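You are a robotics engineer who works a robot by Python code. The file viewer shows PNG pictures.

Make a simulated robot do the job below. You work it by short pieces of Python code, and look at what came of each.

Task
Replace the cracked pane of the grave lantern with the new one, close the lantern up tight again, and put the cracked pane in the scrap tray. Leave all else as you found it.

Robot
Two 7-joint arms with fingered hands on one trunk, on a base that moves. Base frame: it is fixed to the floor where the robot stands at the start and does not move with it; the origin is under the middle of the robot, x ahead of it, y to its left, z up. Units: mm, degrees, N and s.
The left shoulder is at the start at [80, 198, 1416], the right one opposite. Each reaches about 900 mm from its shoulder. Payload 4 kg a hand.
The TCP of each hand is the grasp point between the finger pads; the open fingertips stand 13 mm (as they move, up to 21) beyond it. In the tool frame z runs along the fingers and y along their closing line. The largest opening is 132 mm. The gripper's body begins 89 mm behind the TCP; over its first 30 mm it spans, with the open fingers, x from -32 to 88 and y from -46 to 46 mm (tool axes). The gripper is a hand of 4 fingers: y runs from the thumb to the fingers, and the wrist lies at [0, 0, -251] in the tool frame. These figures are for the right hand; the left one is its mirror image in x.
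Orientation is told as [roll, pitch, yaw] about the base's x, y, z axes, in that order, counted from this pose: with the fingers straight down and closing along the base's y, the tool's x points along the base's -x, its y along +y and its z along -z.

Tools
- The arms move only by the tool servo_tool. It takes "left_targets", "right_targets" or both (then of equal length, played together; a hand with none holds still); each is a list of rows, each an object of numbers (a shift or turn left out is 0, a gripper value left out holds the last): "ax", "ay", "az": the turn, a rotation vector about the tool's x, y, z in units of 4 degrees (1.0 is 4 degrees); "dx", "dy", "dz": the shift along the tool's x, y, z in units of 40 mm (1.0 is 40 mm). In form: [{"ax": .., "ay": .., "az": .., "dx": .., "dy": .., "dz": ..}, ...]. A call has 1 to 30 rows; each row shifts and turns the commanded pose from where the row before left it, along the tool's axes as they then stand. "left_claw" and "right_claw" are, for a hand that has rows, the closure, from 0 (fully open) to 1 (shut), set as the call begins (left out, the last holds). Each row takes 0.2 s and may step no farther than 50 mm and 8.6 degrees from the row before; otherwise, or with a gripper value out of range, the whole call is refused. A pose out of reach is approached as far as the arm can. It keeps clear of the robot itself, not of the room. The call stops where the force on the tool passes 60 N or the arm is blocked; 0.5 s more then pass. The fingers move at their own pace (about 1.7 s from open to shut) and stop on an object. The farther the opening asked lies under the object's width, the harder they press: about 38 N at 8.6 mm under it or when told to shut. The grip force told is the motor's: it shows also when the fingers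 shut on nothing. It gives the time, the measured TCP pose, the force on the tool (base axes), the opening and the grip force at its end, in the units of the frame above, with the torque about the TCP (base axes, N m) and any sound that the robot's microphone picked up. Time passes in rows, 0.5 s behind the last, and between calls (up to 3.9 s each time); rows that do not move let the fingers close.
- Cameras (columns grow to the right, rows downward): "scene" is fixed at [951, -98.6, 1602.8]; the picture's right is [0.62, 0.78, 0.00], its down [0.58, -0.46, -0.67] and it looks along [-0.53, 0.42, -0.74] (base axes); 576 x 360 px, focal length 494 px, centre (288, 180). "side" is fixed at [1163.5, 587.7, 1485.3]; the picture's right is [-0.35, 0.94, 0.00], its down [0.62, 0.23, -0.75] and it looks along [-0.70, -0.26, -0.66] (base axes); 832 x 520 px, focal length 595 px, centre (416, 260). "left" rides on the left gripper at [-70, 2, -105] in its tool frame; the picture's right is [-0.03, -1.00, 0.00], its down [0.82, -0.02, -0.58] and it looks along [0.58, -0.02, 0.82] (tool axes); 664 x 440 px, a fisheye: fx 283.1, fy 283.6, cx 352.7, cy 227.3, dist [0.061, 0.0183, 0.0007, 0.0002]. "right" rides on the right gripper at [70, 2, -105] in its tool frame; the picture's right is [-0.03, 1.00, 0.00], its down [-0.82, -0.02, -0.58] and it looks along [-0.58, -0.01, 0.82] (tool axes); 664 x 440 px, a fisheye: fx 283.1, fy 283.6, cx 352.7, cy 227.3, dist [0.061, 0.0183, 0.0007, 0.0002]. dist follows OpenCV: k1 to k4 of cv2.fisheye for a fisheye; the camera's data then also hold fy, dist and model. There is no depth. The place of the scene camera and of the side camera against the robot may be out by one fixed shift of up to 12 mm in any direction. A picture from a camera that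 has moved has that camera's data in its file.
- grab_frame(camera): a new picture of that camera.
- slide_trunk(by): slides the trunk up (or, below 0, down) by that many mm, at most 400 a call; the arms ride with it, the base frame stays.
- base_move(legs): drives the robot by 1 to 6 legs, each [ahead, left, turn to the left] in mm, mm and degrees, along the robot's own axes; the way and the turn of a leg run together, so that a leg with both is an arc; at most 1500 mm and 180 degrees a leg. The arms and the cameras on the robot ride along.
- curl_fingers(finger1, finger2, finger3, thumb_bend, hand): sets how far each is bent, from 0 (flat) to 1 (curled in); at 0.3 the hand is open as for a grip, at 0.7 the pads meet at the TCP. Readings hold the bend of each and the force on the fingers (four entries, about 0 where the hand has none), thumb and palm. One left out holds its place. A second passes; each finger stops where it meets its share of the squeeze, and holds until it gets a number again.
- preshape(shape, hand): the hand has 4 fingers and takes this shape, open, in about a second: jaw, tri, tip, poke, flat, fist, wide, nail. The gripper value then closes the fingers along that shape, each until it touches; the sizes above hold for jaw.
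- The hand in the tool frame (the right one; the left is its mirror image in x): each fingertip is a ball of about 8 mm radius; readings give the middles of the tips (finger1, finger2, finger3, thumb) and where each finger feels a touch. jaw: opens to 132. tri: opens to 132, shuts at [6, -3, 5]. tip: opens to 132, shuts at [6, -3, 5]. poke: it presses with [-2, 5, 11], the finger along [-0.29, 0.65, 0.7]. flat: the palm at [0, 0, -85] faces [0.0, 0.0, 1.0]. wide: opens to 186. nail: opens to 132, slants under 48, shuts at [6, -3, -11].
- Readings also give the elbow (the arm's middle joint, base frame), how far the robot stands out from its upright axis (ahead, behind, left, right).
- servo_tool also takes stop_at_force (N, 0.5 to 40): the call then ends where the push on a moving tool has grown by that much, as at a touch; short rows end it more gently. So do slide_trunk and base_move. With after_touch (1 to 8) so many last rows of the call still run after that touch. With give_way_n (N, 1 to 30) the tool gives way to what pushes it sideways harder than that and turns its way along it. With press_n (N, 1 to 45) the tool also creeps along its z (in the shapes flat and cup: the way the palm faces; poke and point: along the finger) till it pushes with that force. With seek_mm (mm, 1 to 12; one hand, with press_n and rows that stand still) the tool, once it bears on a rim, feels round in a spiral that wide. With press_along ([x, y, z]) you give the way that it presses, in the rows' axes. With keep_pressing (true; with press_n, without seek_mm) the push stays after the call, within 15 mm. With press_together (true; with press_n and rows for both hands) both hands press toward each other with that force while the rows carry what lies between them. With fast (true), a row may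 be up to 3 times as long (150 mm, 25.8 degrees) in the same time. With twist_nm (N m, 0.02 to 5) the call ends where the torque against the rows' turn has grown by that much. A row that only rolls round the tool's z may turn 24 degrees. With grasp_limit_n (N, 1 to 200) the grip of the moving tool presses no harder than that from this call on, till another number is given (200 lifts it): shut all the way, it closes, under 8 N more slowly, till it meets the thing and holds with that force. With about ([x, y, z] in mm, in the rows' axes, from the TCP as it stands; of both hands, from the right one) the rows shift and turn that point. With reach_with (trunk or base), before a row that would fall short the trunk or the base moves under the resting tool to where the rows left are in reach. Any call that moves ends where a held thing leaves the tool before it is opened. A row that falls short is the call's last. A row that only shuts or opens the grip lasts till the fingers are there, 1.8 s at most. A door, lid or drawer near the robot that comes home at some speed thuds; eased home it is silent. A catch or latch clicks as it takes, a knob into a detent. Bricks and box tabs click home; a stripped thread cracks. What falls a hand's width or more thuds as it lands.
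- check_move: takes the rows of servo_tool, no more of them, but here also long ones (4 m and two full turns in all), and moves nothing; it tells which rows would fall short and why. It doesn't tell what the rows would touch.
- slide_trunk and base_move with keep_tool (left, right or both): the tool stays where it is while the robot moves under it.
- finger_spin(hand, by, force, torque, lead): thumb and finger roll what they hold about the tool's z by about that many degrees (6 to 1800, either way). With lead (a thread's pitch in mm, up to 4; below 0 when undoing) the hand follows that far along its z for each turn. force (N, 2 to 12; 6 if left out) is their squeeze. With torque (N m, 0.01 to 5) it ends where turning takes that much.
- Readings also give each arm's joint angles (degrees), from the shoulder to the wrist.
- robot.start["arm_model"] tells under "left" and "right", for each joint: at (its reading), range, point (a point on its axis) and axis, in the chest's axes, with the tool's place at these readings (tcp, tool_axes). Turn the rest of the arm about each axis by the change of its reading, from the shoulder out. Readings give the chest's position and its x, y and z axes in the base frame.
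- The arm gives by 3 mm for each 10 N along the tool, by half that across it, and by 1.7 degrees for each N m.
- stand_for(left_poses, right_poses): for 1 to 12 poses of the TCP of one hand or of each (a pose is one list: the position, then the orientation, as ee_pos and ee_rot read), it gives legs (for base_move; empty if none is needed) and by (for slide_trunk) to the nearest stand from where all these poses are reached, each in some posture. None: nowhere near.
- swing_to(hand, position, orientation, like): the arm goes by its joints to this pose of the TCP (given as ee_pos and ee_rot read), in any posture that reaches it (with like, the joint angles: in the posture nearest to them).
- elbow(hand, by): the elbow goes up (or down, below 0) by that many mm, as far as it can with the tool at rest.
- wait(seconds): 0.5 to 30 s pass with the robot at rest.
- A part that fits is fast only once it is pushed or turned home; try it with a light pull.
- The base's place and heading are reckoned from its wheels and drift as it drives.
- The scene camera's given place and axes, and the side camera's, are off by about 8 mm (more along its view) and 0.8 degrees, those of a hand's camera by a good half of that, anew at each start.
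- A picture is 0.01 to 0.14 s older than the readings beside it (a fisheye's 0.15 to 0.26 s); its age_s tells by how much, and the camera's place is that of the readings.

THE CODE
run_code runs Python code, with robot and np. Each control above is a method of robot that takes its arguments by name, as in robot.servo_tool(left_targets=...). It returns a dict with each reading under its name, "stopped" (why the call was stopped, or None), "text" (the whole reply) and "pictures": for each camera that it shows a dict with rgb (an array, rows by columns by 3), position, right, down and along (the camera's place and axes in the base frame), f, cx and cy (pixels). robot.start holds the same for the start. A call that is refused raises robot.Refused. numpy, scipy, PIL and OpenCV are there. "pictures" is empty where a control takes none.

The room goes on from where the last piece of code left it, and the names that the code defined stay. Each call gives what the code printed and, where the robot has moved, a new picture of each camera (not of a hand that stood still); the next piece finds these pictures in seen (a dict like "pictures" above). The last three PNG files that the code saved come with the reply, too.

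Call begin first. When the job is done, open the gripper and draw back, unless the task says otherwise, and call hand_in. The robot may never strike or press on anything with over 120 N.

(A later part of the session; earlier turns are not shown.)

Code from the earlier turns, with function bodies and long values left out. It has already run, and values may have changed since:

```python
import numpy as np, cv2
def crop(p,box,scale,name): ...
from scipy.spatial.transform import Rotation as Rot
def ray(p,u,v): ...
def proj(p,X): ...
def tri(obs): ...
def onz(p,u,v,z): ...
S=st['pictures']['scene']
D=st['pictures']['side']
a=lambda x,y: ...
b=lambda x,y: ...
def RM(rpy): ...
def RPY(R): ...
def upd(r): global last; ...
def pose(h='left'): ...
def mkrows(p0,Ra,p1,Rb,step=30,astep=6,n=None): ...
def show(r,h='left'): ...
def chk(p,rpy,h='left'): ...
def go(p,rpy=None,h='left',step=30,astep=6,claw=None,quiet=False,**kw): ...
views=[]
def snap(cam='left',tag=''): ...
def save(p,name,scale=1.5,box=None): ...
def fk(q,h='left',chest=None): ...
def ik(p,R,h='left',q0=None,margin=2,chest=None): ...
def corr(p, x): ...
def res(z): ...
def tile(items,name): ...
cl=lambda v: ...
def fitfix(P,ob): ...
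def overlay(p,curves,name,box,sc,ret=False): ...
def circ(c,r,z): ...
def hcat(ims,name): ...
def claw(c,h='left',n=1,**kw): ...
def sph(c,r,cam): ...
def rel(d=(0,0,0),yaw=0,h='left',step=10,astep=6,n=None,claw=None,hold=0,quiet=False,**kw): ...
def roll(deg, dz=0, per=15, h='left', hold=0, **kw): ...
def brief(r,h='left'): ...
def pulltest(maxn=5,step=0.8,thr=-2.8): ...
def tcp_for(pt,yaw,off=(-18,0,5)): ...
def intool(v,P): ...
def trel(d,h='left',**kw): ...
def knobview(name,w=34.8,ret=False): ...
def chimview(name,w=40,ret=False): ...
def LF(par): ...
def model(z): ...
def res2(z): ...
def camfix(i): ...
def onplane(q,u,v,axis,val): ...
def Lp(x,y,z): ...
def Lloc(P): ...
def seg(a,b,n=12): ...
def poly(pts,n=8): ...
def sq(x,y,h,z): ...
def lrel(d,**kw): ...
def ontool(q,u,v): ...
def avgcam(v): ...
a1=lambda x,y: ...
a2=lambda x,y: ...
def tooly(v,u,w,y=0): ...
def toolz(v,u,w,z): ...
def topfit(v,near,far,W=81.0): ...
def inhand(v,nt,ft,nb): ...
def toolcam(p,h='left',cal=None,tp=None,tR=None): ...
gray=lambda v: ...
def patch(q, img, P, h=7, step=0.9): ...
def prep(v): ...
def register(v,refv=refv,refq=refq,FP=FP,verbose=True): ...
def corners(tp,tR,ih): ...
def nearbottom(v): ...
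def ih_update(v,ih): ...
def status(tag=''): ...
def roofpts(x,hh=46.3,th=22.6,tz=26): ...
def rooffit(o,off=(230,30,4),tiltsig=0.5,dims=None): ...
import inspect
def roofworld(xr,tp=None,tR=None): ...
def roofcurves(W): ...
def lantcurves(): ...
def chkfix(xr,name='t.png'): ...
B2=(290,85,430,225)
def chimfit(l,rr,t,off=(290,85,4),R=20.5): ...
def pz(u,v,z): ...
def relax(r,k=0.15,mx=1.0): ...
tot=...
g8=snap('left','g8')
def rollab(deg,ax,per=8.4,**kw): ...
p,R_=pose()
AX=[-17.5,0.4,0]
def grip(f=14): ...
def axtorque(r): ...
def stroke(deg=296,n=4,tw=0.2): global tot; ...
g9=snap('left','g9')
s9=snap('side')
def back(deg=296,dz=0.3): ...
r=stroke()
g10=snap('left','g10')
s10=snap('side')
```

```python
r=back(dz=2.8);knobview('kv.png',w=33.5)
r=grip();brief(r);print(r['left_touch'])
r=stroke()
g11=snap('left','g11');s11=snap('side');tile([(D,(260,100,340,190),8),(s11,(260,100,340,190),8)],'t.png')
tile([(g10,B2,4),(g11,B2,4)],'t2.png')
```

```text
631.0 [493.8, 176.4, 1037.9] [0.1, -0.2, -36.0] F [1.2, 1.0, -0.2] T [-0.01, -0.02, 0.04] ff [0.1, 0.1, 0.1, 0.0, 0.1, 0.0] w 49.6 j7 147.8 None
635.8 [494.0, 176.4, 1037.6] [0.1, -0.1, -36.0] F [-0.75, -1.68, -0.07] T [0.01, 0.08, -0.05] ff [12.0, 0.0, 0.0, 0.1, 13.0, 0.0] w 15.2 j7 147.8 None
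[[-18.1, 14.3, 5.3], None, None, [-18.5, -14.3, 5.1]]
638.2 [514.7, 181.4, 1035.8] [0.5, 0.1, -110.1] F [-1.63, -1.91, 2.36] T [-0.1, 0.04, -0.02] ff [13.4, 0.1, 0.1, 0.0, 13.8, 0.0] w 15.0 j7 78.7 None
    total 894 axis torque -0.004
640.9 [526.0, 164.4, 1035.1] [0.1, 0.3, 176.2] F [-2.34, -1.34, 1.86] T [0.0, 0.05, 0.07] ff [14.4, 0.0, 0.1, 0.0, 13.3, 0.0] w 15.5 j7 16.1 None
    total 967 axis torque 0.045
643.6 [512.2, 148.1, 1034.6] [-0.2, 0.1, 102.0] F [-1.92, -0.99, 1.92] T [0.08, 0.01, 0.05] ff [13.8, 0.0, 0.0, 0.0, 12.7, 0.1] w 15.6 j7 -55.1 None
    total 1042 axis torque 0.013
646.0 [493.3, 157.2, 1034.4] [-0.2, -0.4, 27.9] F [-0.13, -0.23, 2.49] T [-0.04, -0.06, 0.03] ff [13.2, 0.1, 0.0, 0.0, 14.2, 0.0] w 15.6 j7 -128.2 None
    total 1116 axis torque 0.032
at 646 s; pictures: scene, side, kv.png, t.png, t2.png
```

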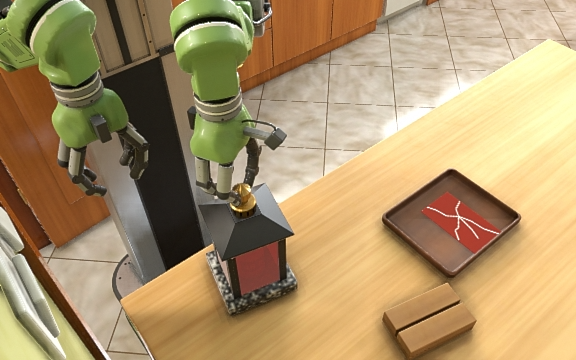

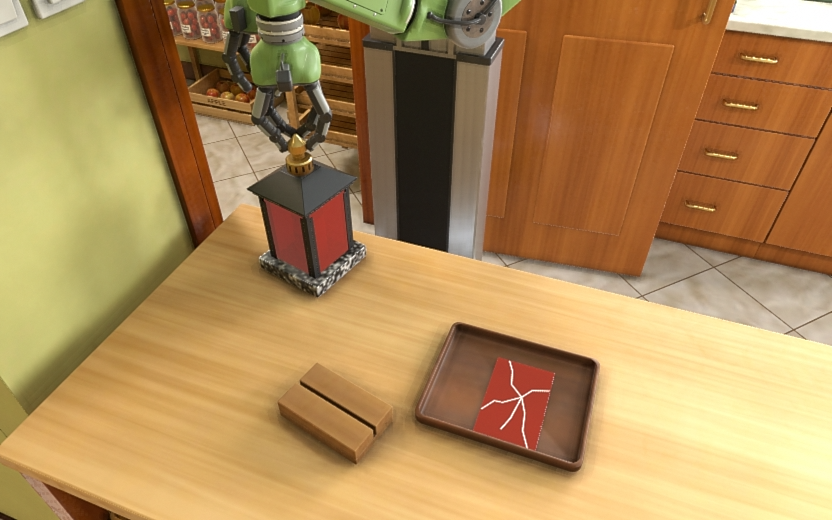

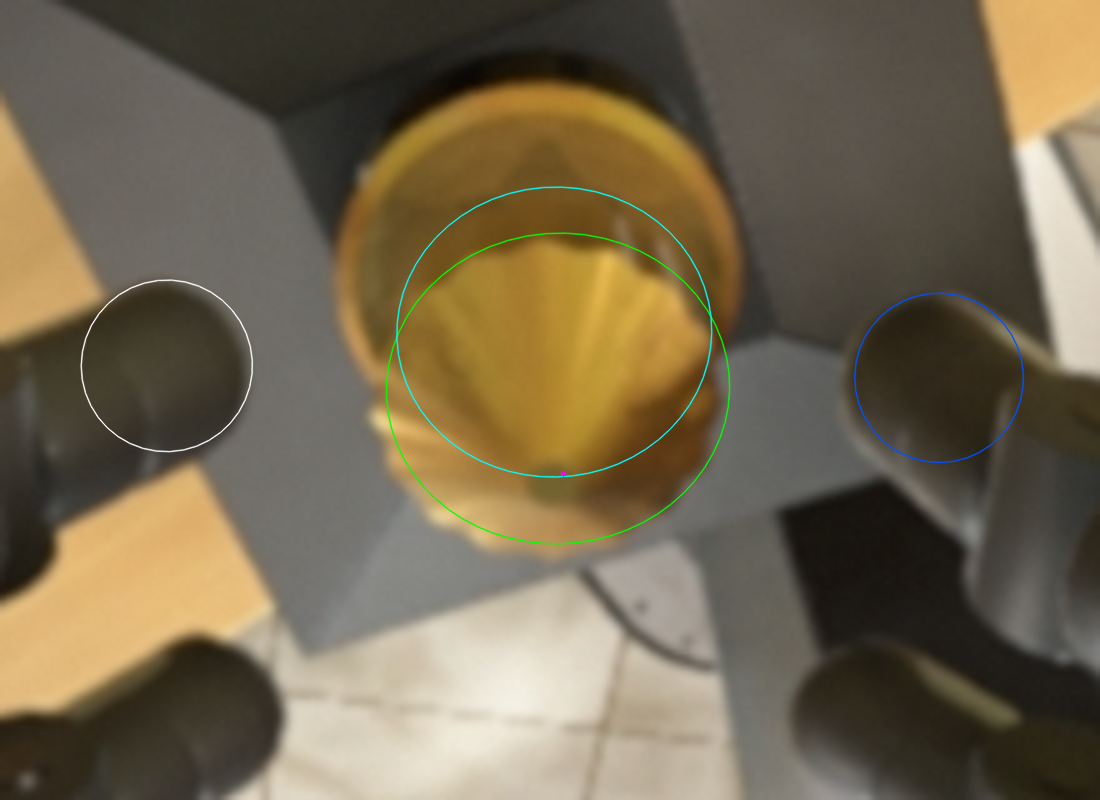

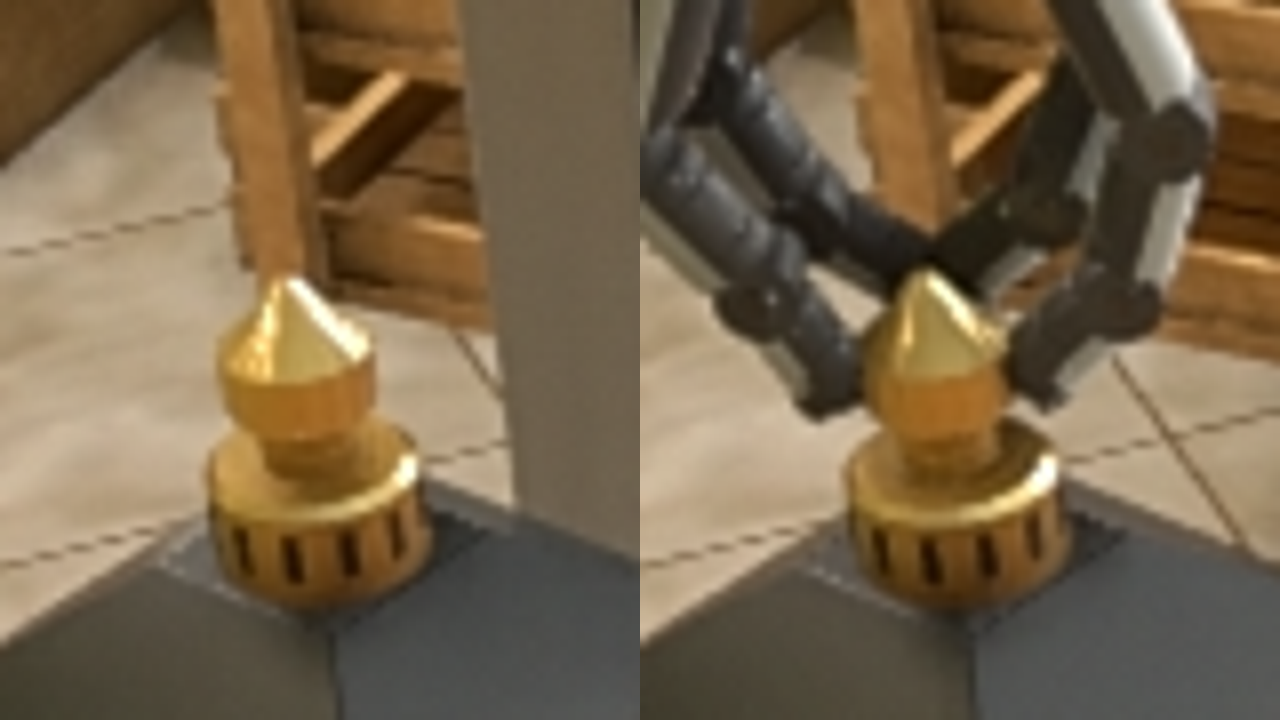

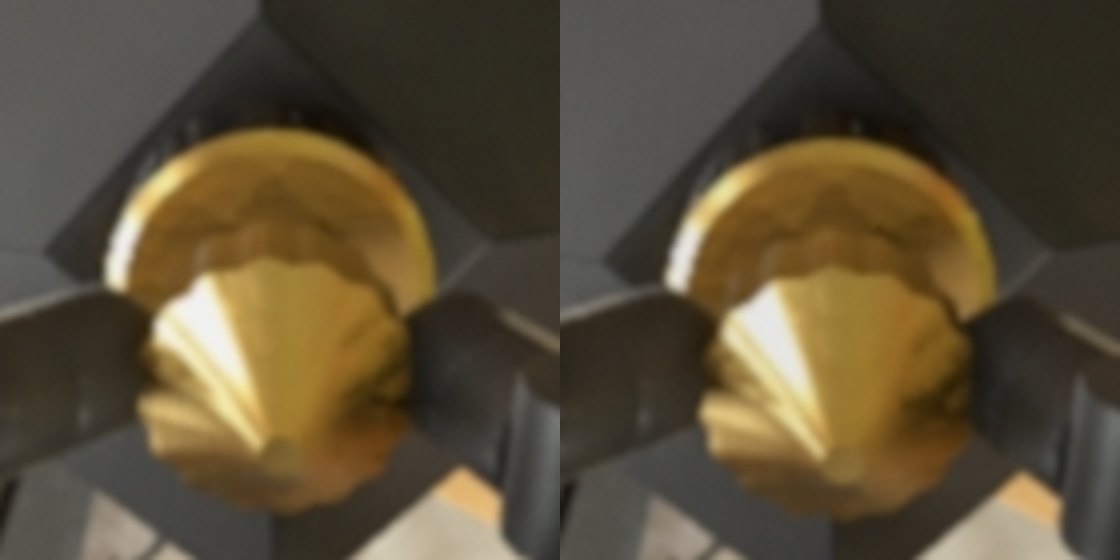

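```python
r=back(dz=2.8);knobview('kv.png',w=33.5)
r=grip();brief(r);print(r['left_touch'])
r=stroke(n=6,tw=0.15)
g12=snap('left','g12');s12=snap('side');tile([(D,(260,100,340,190),8),(s12,(260,100,340,190),8)],'t.png')
tile([(g11,B2,4),(g12,B2,4)],'t2.png')
```

```text
656.8 [494.8, 177.0, 1037.4] [-0.1, -0.5, -35.9] F [0.4, -0.3, 0.1] T [0.01, -0.03, 0.0] ff [0.0, 0.0, 0.1, 0.0, 0.0, 0.0] w 50.4 j7 146.2 None
660.8 [495.3, 177.6, 1036.5] [-0.1, -0.3, -35.9] F [-0.29, -0.07, 0.19] T [0.02, 0.03, -0.02] ff [11.7, 0.1, 0.0, 0.0, 12.0, 0.0] w 16.7 j7 146.2 None
[[-17.5, 12.4, 5.3], None, None, [-17.8, -15.3, 5.4]]
662.6 [507.2, 184.2, 1035.4] [0.5, -0.3, -85.3] F [0.99, -1.43, 2.34] T [-0.04, -0.01, 0.06] ff [14.3, 0.1, 0.0, 0.1, 12.5, 0.0] w 16.8 j7 99.5 None
    total 1165 axis torque 0.045
664.5 [521.3, 179.8, 1036.0] [0.5, 0.0, -134.8] F [1.18, -3.87, 2.04] T [-0.03, 0.0, 0.07] ff [15.0, 0.1, 0.0, 0.0, 11.4, 0.0] w 16.5 j7 55.1 None
    total 1215 axis torque 0.008
665.2 [521.3, 179.7, 1036.0] [0.5, 0.1, -134.8] F [1.84, -2.59, 1.56] T [-0.02, 0.01, 0.05] ff [14.7, 0.0, 0.1, 0.0, 11.6, 0.1] w 16.2 j7 55.2 None
667.3 [525.5, 165.5, 1035.3] [0.0, 0.1, 175.8] F [0.37, -3.52, 1.71] T [-0.02, 0.05, 0.1] ff [14.9, 0.0, 0.0, 0.1, 11.5, 0.0] w 16.3 j7 14.3 None
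    total 1264 axis torque 0.039
668.4 [525.5, 165.2, 1035.0] [-0.1, 0.1, 175.7] F [0.12, -1.28, 3.83] T [0.01, 0.07, 0.04] ff [13.9, 0.0, 0.1, 0.0, 13.0, 0.1] w 16.3 j7 14.2 None
670.5 [518.3, 150.9, 1035.9] [-0.3, 0.1, 126.5] F [-2.38, -2.06, 1.57] T [0.04, 0.05, 0.07] ff [14.5, 0.1, 0.0, 0.0, 11.3, 0.0] w 15.7 j7 -31.3 None
    total 1313 axis torque 0.015
672.3 [504.6, 149.1, 1035.3] [-0.2, -0.2, 77.3] F [-2.96, 0.07, 1.23] T [0.04, 0.01, 0.09] ff [14.8, 0.0, 0.0, 0.1, 11.6, 0.1] w 15.5 j7 -78.9 None
    total 1362 axis torque 0.039
674.1 [491.9, 157.5, 1034.9] [0.0, -0.4, 28.0] F [-2.98, 1.17, 1.95] T [0.02, -0.01, 0.06] ff [14.3, 0.1, 0.0, 0.0, 12.1, 0.0] w 15.4 j7 -128.2 None
    total 1412 axis torque 0.017
at 674 s; pictures: scene, side, kv.png, t.png, t2.png
```

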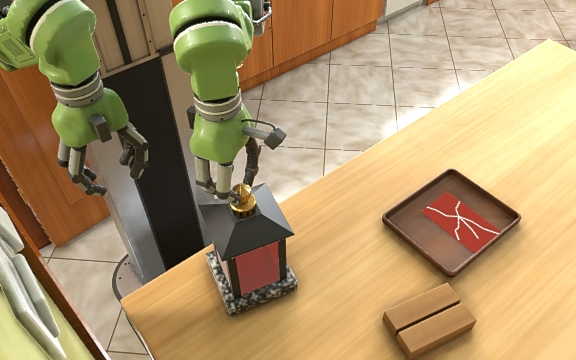

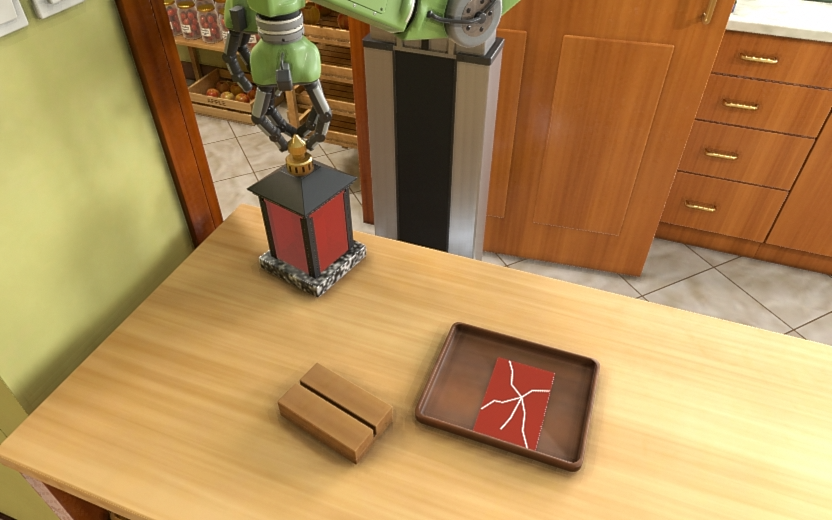

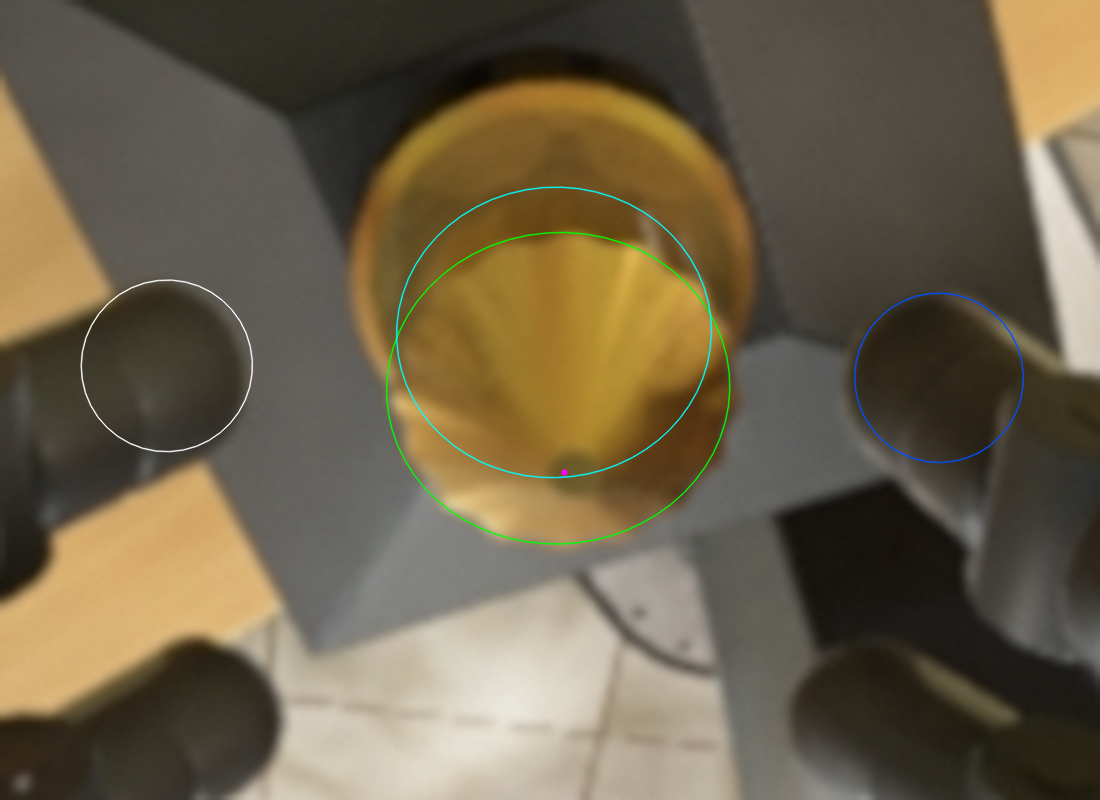

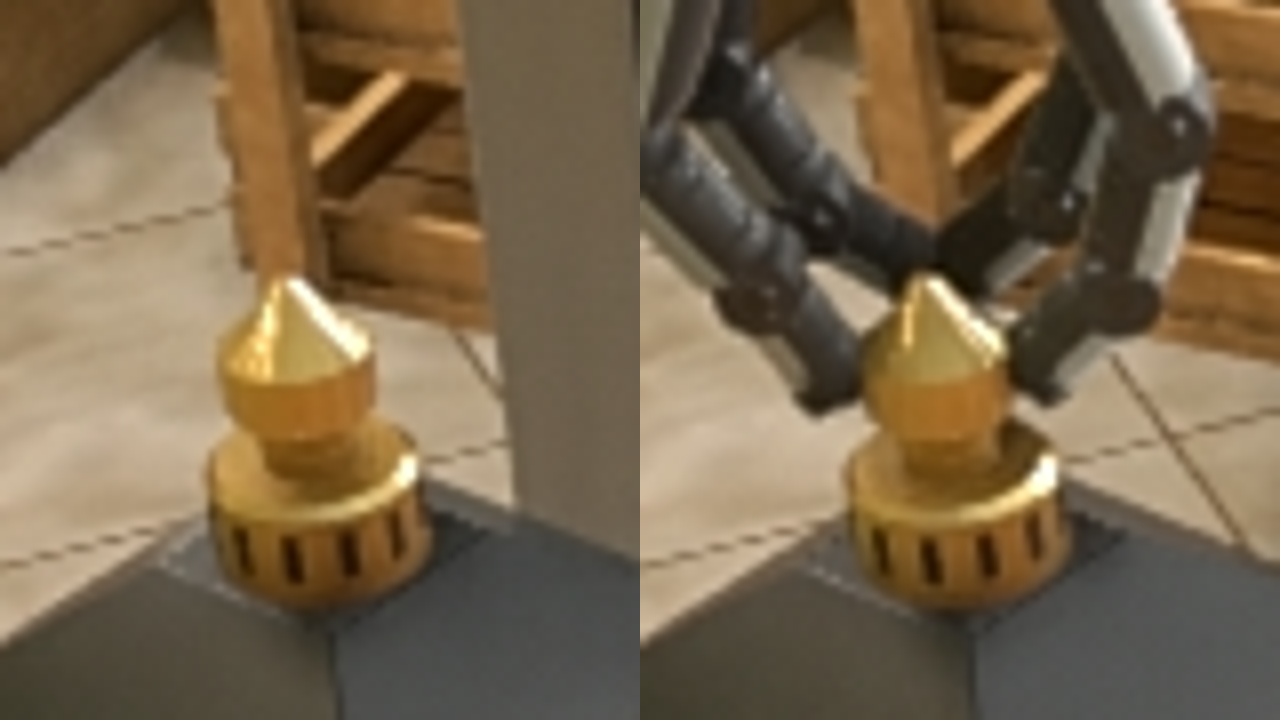

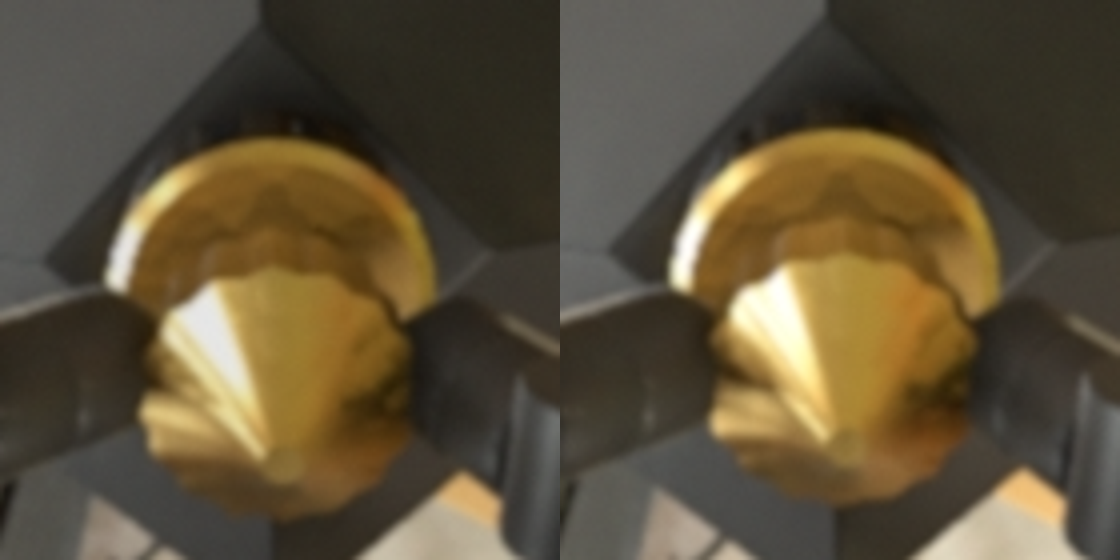

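```python
r=back(dz=1.8);knobview('kv.png',w=33.5)
r=grip();brief(r);print(r['left_touch'])
r=stroke(n=8,tw=0.12)
g13=snap('left','g13');s13=snap('side');tile([(D,(260,100,340,190),8),(s13,(260,100,340,190),8)],'t.png')
tile([(g12,B2,4),(g13,B2,4)],'t2.png')
```

```text
684.6 [493.8, 176.3, 1036.3] [0.3, -0.2, -36.0] F [0.0, 0.2, 0.7] T [-0.01, 0.01, 0.04] ff [0.0, 0.0, 0.1, 0.0, 0.0, 0.1] w 50.0 j7 146.2 None
688.9 [494.5, 177.5, 1036.5] [0.3, -0.3, -36.0] F [0.64, -0.49, 0.1] T [-0.02, 0.02, -0.01] ff [11.4, 0.0, 0.1, 0.0, 11.6, 0.0] w 15.8 j7 146.1 None
[[-18.3, 13.2, 5.4], None, None, [-17.5, -15.0, 4.8]]
690.5 [504.6, 182.4, 1035.7] [0.5, -0.2, -73.1] F [-0.31, -1.54, 2.04] T [-0.1, 0.0, 0.06] ff [12.4, 0.0, 0.1, 0.0, 12.8, 0.0] w 15.8 j7 110.8 None
    total 1449 axis torque 0.074
692.1 [515.1, 182.8, 1036.1] [0.6, -0.2, -109.8] F [-1.45, -1.63, 1.29] T [-0.08, 0.03, 0.1] ff [12.3, 0.0, 0.0, 0.0, 12.9, 0.1] w 15.8 j7 76.9 None
    total 1485 axis torque 0.115
694.4 [524.6, 176.1, 1035.2] [0.3, 0.1, -146.6] F [0.19, -0.69, 1.47] T [-0.03, 0.01, 0.22] ff [13.9, 0.0, 0.1, 0.0, 13.4, 0.1] w 15.8 j7 44.9 None
    total 1522 axis torque 0.208
696.3 [528.5, 164.0, 1034.5] [-0.2, 0.3, 176.2] F [2.12, -2.52, 1.75] T [-0.02, -0.01, 0.27] ff [15.1, 0.1, 0.0, 0.0, 12.1, 0.0] w 15.7 j7 14.0 None
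    total 1559 axis torque 0.228
698.2 [524.4, 151.3, 1034.8] [0.1, 0.5, 139.2] F [4.64, -8.34, 2.83] T [0.0, 0.04, 0.16] ff [14.3, 0.0, 0.0, 0.1, 8.1, 0.1] w 13.3 j7 -19.2 None
    total 1596 axis torque 0.099
699.3 [525.0, 148.8, 1034.4] [0.2, 0.3, 139.2] F [2.67, -8.08, 3.1] T [0.0, 0.03, 0.15] ff [13.4, 0.0, 0.0, 0.1, 7.5, 0.0] w 13.3 j7 -19.4 None
701.0 [514.0, 144.6, 1034.2] [-0.1, 0.1, 101.6] F [0.17, -6.05, 1.52] T [0.07, 0.02, 0.06] ff [9.9, 0.0, 0.0, 0.1, 0.0, 0.0] w 7.5 j7 -55.3 None
    total 1634 axis torque 0.039
701.7 [514.0, 144.7, 1034.3] [-0.1, 0.1, 101.7] F [-1.17, -6.04, 1.73] T [0.02, 0.03, 0.03] ff [9.7, 0.0, 0.0, 0.1, 0.0, 0.0] w 7.5 j7 -55.3 None
703.0 [509.2, 141.1, 1033.9] [-0.3, 0.1, 85.4] F [-1.7, -5.6, 0.8] T [0.0, 0.0, 0.08] ff [0.1, 0.1, 0.1, 0.1, 0.0, 0.0] w 6.8 j7 -72.6 stopped in row 4 (left hand): the held thing left the tool; the commanded pose is now the measured one
    total 1650 axis torque 0.056
at 703 s; pictures: scene, left, side, kv.png, t.png, t2.png
```

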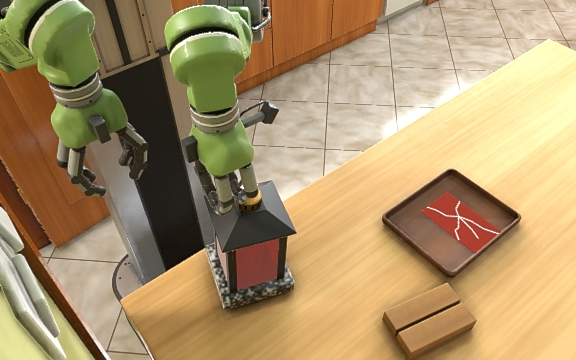

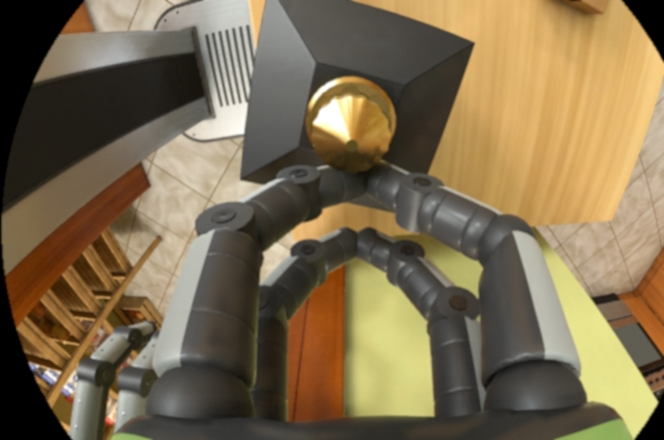

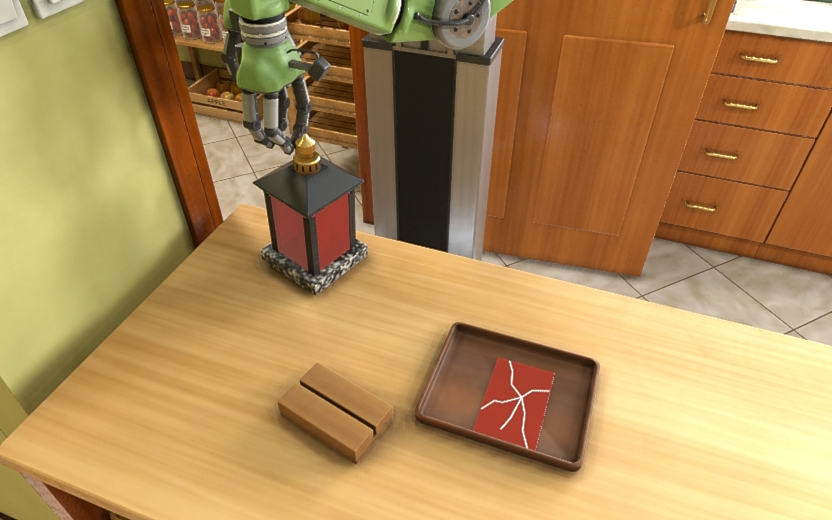

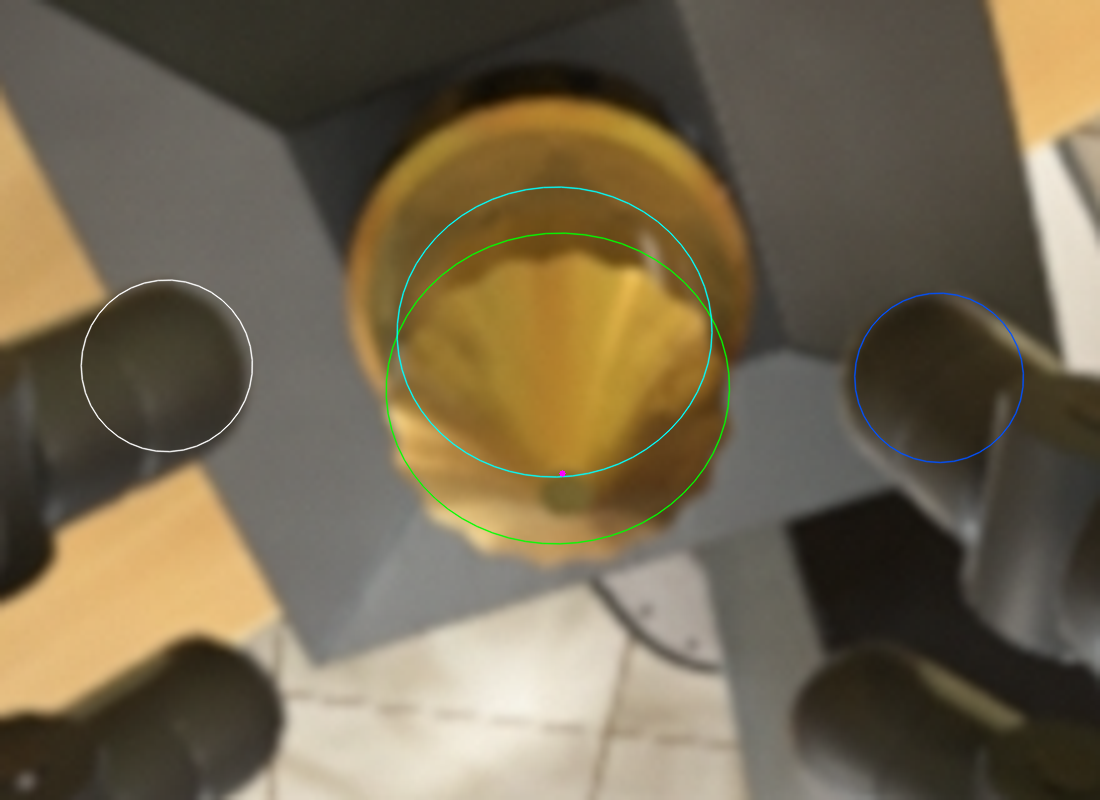

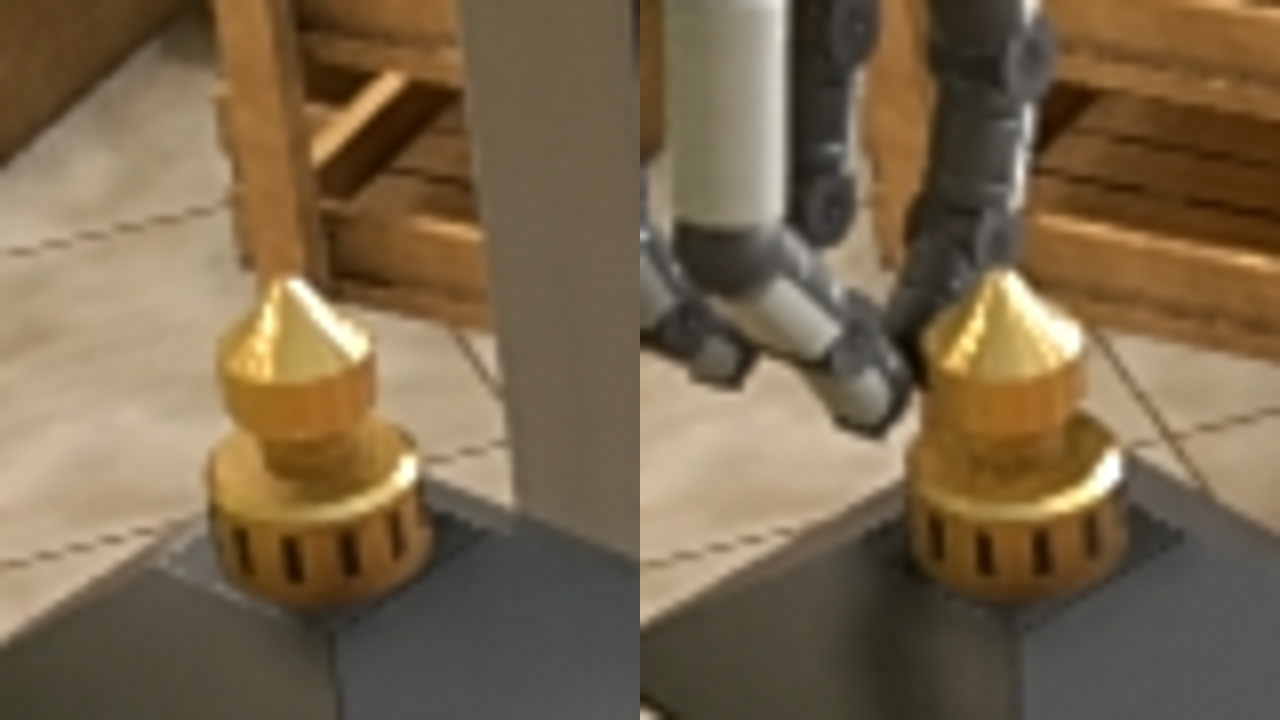

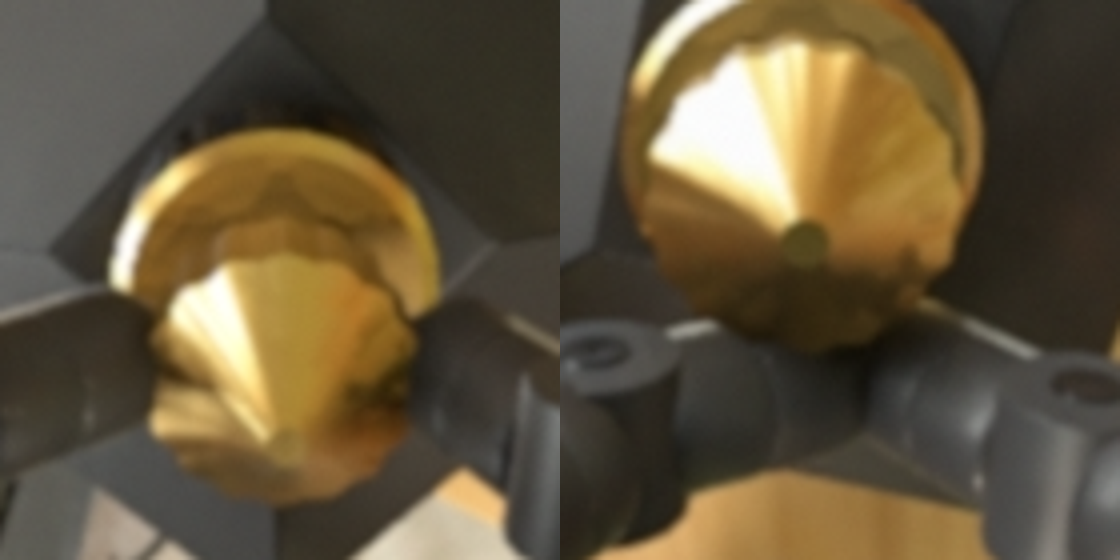

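```python
for i in range(4):
    r=rel((-0.8,-5,0),step=0.6,hold=1,quiet=True);brief(r)
g14=snap('left','g14');s14=snap('side');d14=snap('scene')
tile([(D,(235,120,385,300),4),(s13,(235,120,385,300),4),(s14,(235,120,385,300),4)],'t.png')
tile([(S,(185,160,315,320),5),(d14,(185,160,315,320),5)],'t2.png')
```

```text
705.6 [505.4, 136.8, 1034.2] [-0.3, 0.1, 85.4] F [-0.6, -6.4, 0.3] T [-0.02, -0.02, -0.01] ff [0.0, 0.0, 0.0, 0.1, 0.1, 0.0] w 0.2 j7 -80.5 None
707.6 [506.1, 130.1, 1032.1] [-0.3, 0.2, 85.4] F [-1.8, -5.3, -0.6] T [-0.04, 0.06, 0.07] ff [0.0, 0.0, 0.0, 0.0, 0.0, 0.0] w 0.2 j7 -84.0 None
709.7 [506.5, 126.6, 1032.4] [-0.3, 0.1, 85.4] F [-2.2, -3.8, 0.7] T [0.02, -0.01, 0.06] ff [0.1, 0.0, 0.0, 0.1, 0.0, 0.1] w 0.2 j7 -83.8 None
711.8 [507.6, 123.9, 1033.5] [-0.4, 0.2, 85.7] F [-0.9, 0.4, -0.3] T [-0.04, -0.02, 0.0] ff [0.0, 0.0, 0.0, 0.0, 0.0, 0.0] w 0.2 j7 -83.1 None
at 712 s; pictures: scene, left, side, t.png, t2.png
```

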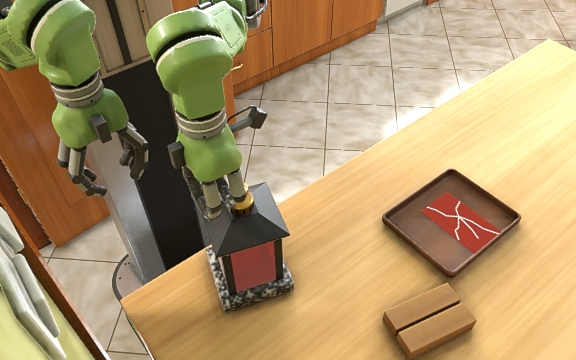

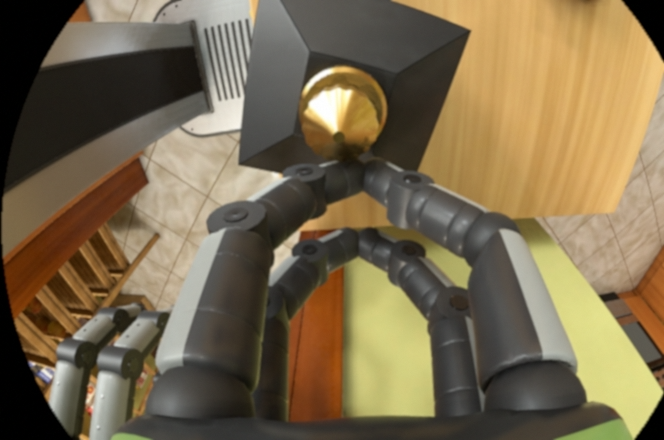

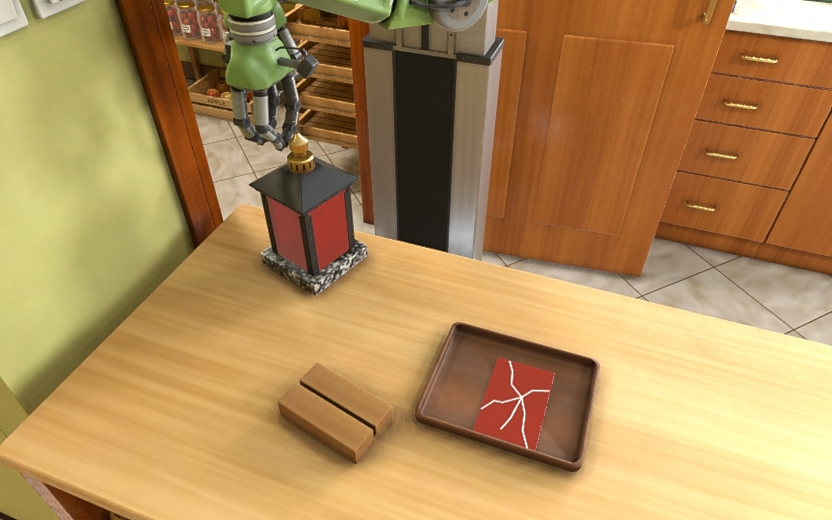

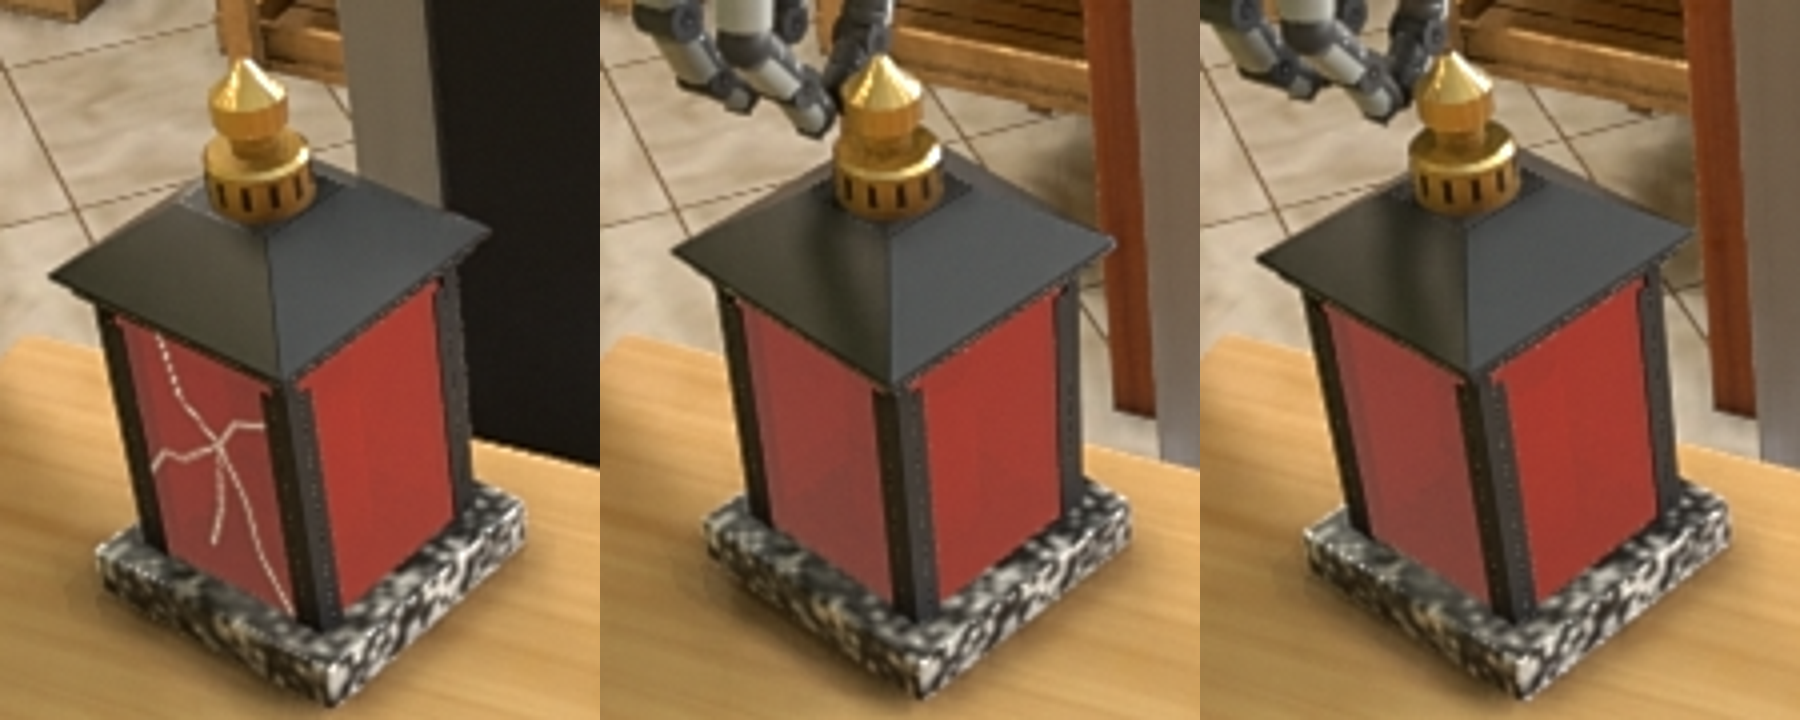

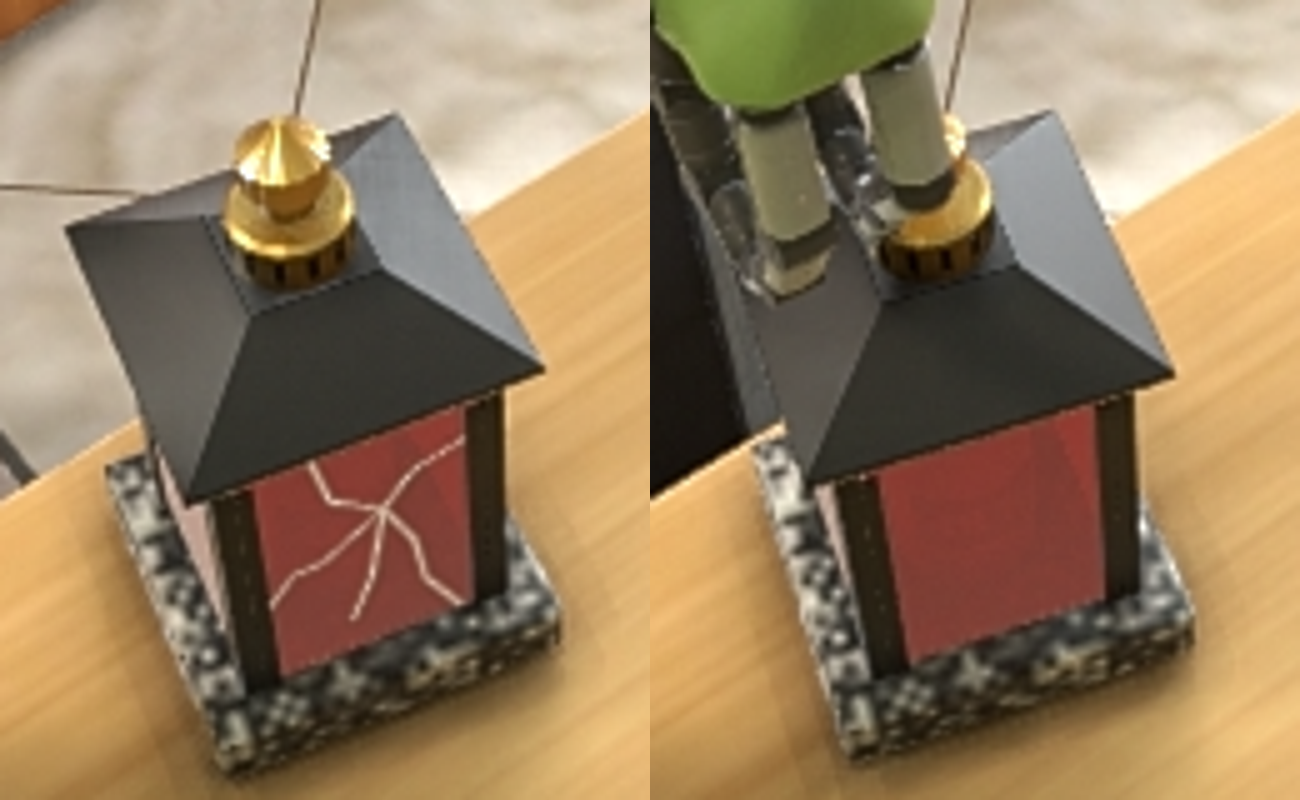

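```python
r=rel((0,-5,0),step=2,quiet=True);brief(r)
r=rel((0,0,35),step=6,quiet=True,stop_at_force=3);brief(r)
r=claw(0.62,n=1,grasp_limit_n=30);brief(r)
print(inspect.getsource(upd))
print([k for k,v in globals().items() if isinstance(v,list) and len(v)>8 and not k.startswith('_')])
print([(i,v['tag'],np.round(v['tp'],0).tolist()) for i,v in enumerate(views[:50]) if 'tp' in v])
```

```text
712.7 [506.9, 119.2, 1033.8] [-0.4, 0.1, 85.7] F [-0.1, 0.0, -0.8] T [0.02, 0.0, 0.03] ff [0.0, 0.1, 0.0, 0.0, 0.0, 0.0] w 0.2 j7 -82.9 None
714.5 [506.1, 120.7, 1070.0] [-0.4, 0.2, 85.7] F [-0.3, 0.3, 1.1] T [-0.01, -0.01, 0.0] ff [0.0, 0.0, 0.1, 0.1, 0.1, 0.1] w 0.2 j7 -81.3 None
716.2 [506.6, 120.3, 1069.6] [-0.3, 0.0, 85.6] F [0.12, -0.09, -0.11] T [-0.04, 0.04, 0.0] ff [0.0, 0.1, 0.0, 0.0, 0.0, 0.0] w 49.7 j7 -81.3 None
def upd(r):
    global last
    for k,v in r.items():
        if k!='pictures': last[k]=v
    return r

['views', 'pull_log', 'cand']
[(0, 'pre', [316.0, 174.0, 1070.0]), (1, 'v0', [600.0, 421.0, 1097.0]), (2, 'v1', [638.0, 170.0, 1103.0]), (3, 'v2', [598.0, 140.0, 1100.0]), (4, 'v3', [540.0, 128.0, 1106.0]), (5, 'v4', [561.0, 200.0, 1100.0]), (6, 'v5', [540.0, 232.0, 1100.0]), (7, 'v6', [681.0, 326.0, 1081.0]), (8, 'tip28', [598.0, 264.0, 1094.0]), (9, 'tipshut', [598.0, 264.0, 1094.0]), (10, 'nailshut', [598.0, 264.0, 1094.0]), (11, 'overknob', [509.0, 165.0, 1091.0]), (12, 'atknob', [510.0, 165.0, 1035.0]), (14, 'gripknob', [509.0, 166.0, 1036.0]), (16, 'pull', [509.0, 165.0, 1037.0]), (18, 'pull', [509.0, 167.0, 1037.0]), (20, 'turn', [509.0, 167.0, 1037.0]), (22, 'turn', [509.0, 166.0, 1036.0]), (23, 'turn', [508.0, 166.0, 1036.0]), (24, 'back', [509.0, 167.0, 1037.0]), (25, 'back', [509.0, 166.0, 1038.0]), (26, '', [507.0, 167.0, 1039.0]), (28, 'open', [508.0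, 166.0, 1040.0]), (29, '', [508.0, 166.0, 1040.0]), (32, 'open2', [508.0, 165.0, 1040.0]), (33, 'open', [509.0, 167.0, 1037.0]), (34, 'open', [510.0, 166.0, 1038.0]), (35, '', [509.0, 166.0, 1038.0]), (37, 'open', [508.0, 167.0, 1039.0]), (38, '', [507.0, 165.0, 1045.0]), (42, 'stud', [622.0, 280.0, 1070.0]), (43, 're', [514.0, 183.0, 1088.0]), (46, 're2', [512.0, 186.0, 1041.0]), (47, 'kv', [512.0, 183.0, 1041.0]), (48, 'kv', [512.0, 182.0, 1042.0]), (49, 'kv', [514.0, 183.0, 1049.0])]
at 716 s; pictures: scene, left, side
```

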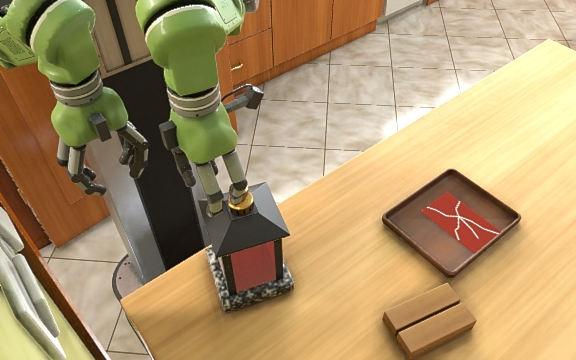

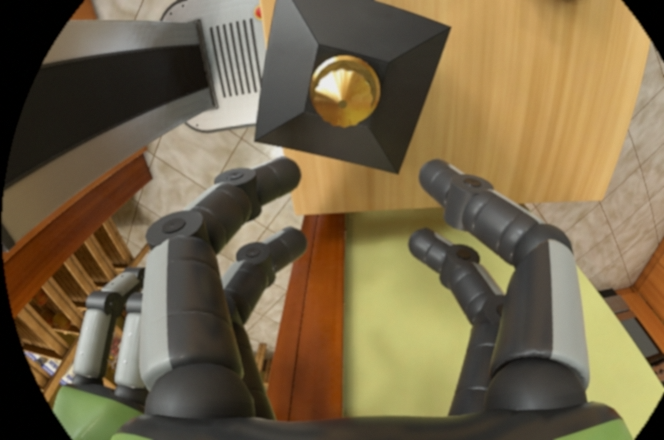

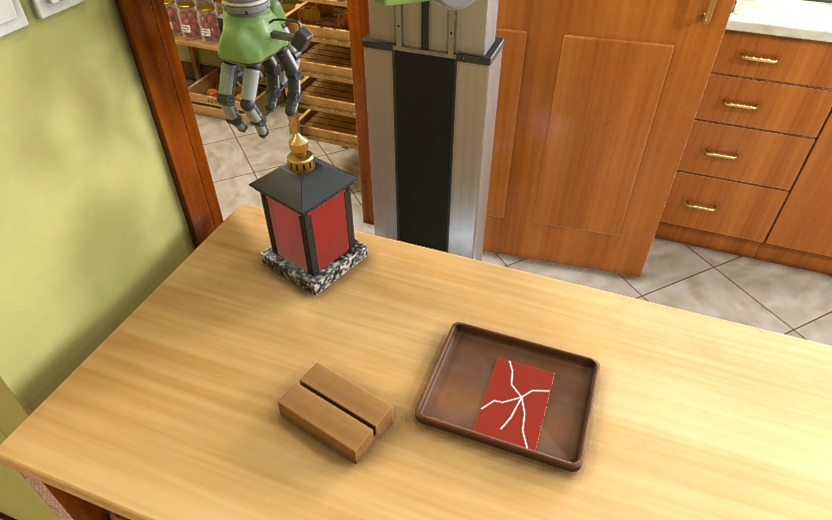

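```python
v_a=snap('left','fa')
r=rel((0,0,8),step=6,quiet=True)
r=go(tcp_for((504.5,167,1072),166),[0,0,166],step=10,quiet=True);brief(r)
v_b=snap('left','fb')
tile([(v_a,(290,30,410,150),6),(v_b,(300,85,420,205),6)],'t.png')
```

```text
720.2 [524.8, 160.3, 1077.2] [0.1, 0.2, 166.0] F [-0.1, -0.3, -0.4] T [0.03, 0.0, 0.0] ff [0.0, 0.1, 0.0, 0.1, 0.0, 0.0] w 49.7 j7 -9.8 None
at 720 s; pictures: scene, left, side, t.png
```

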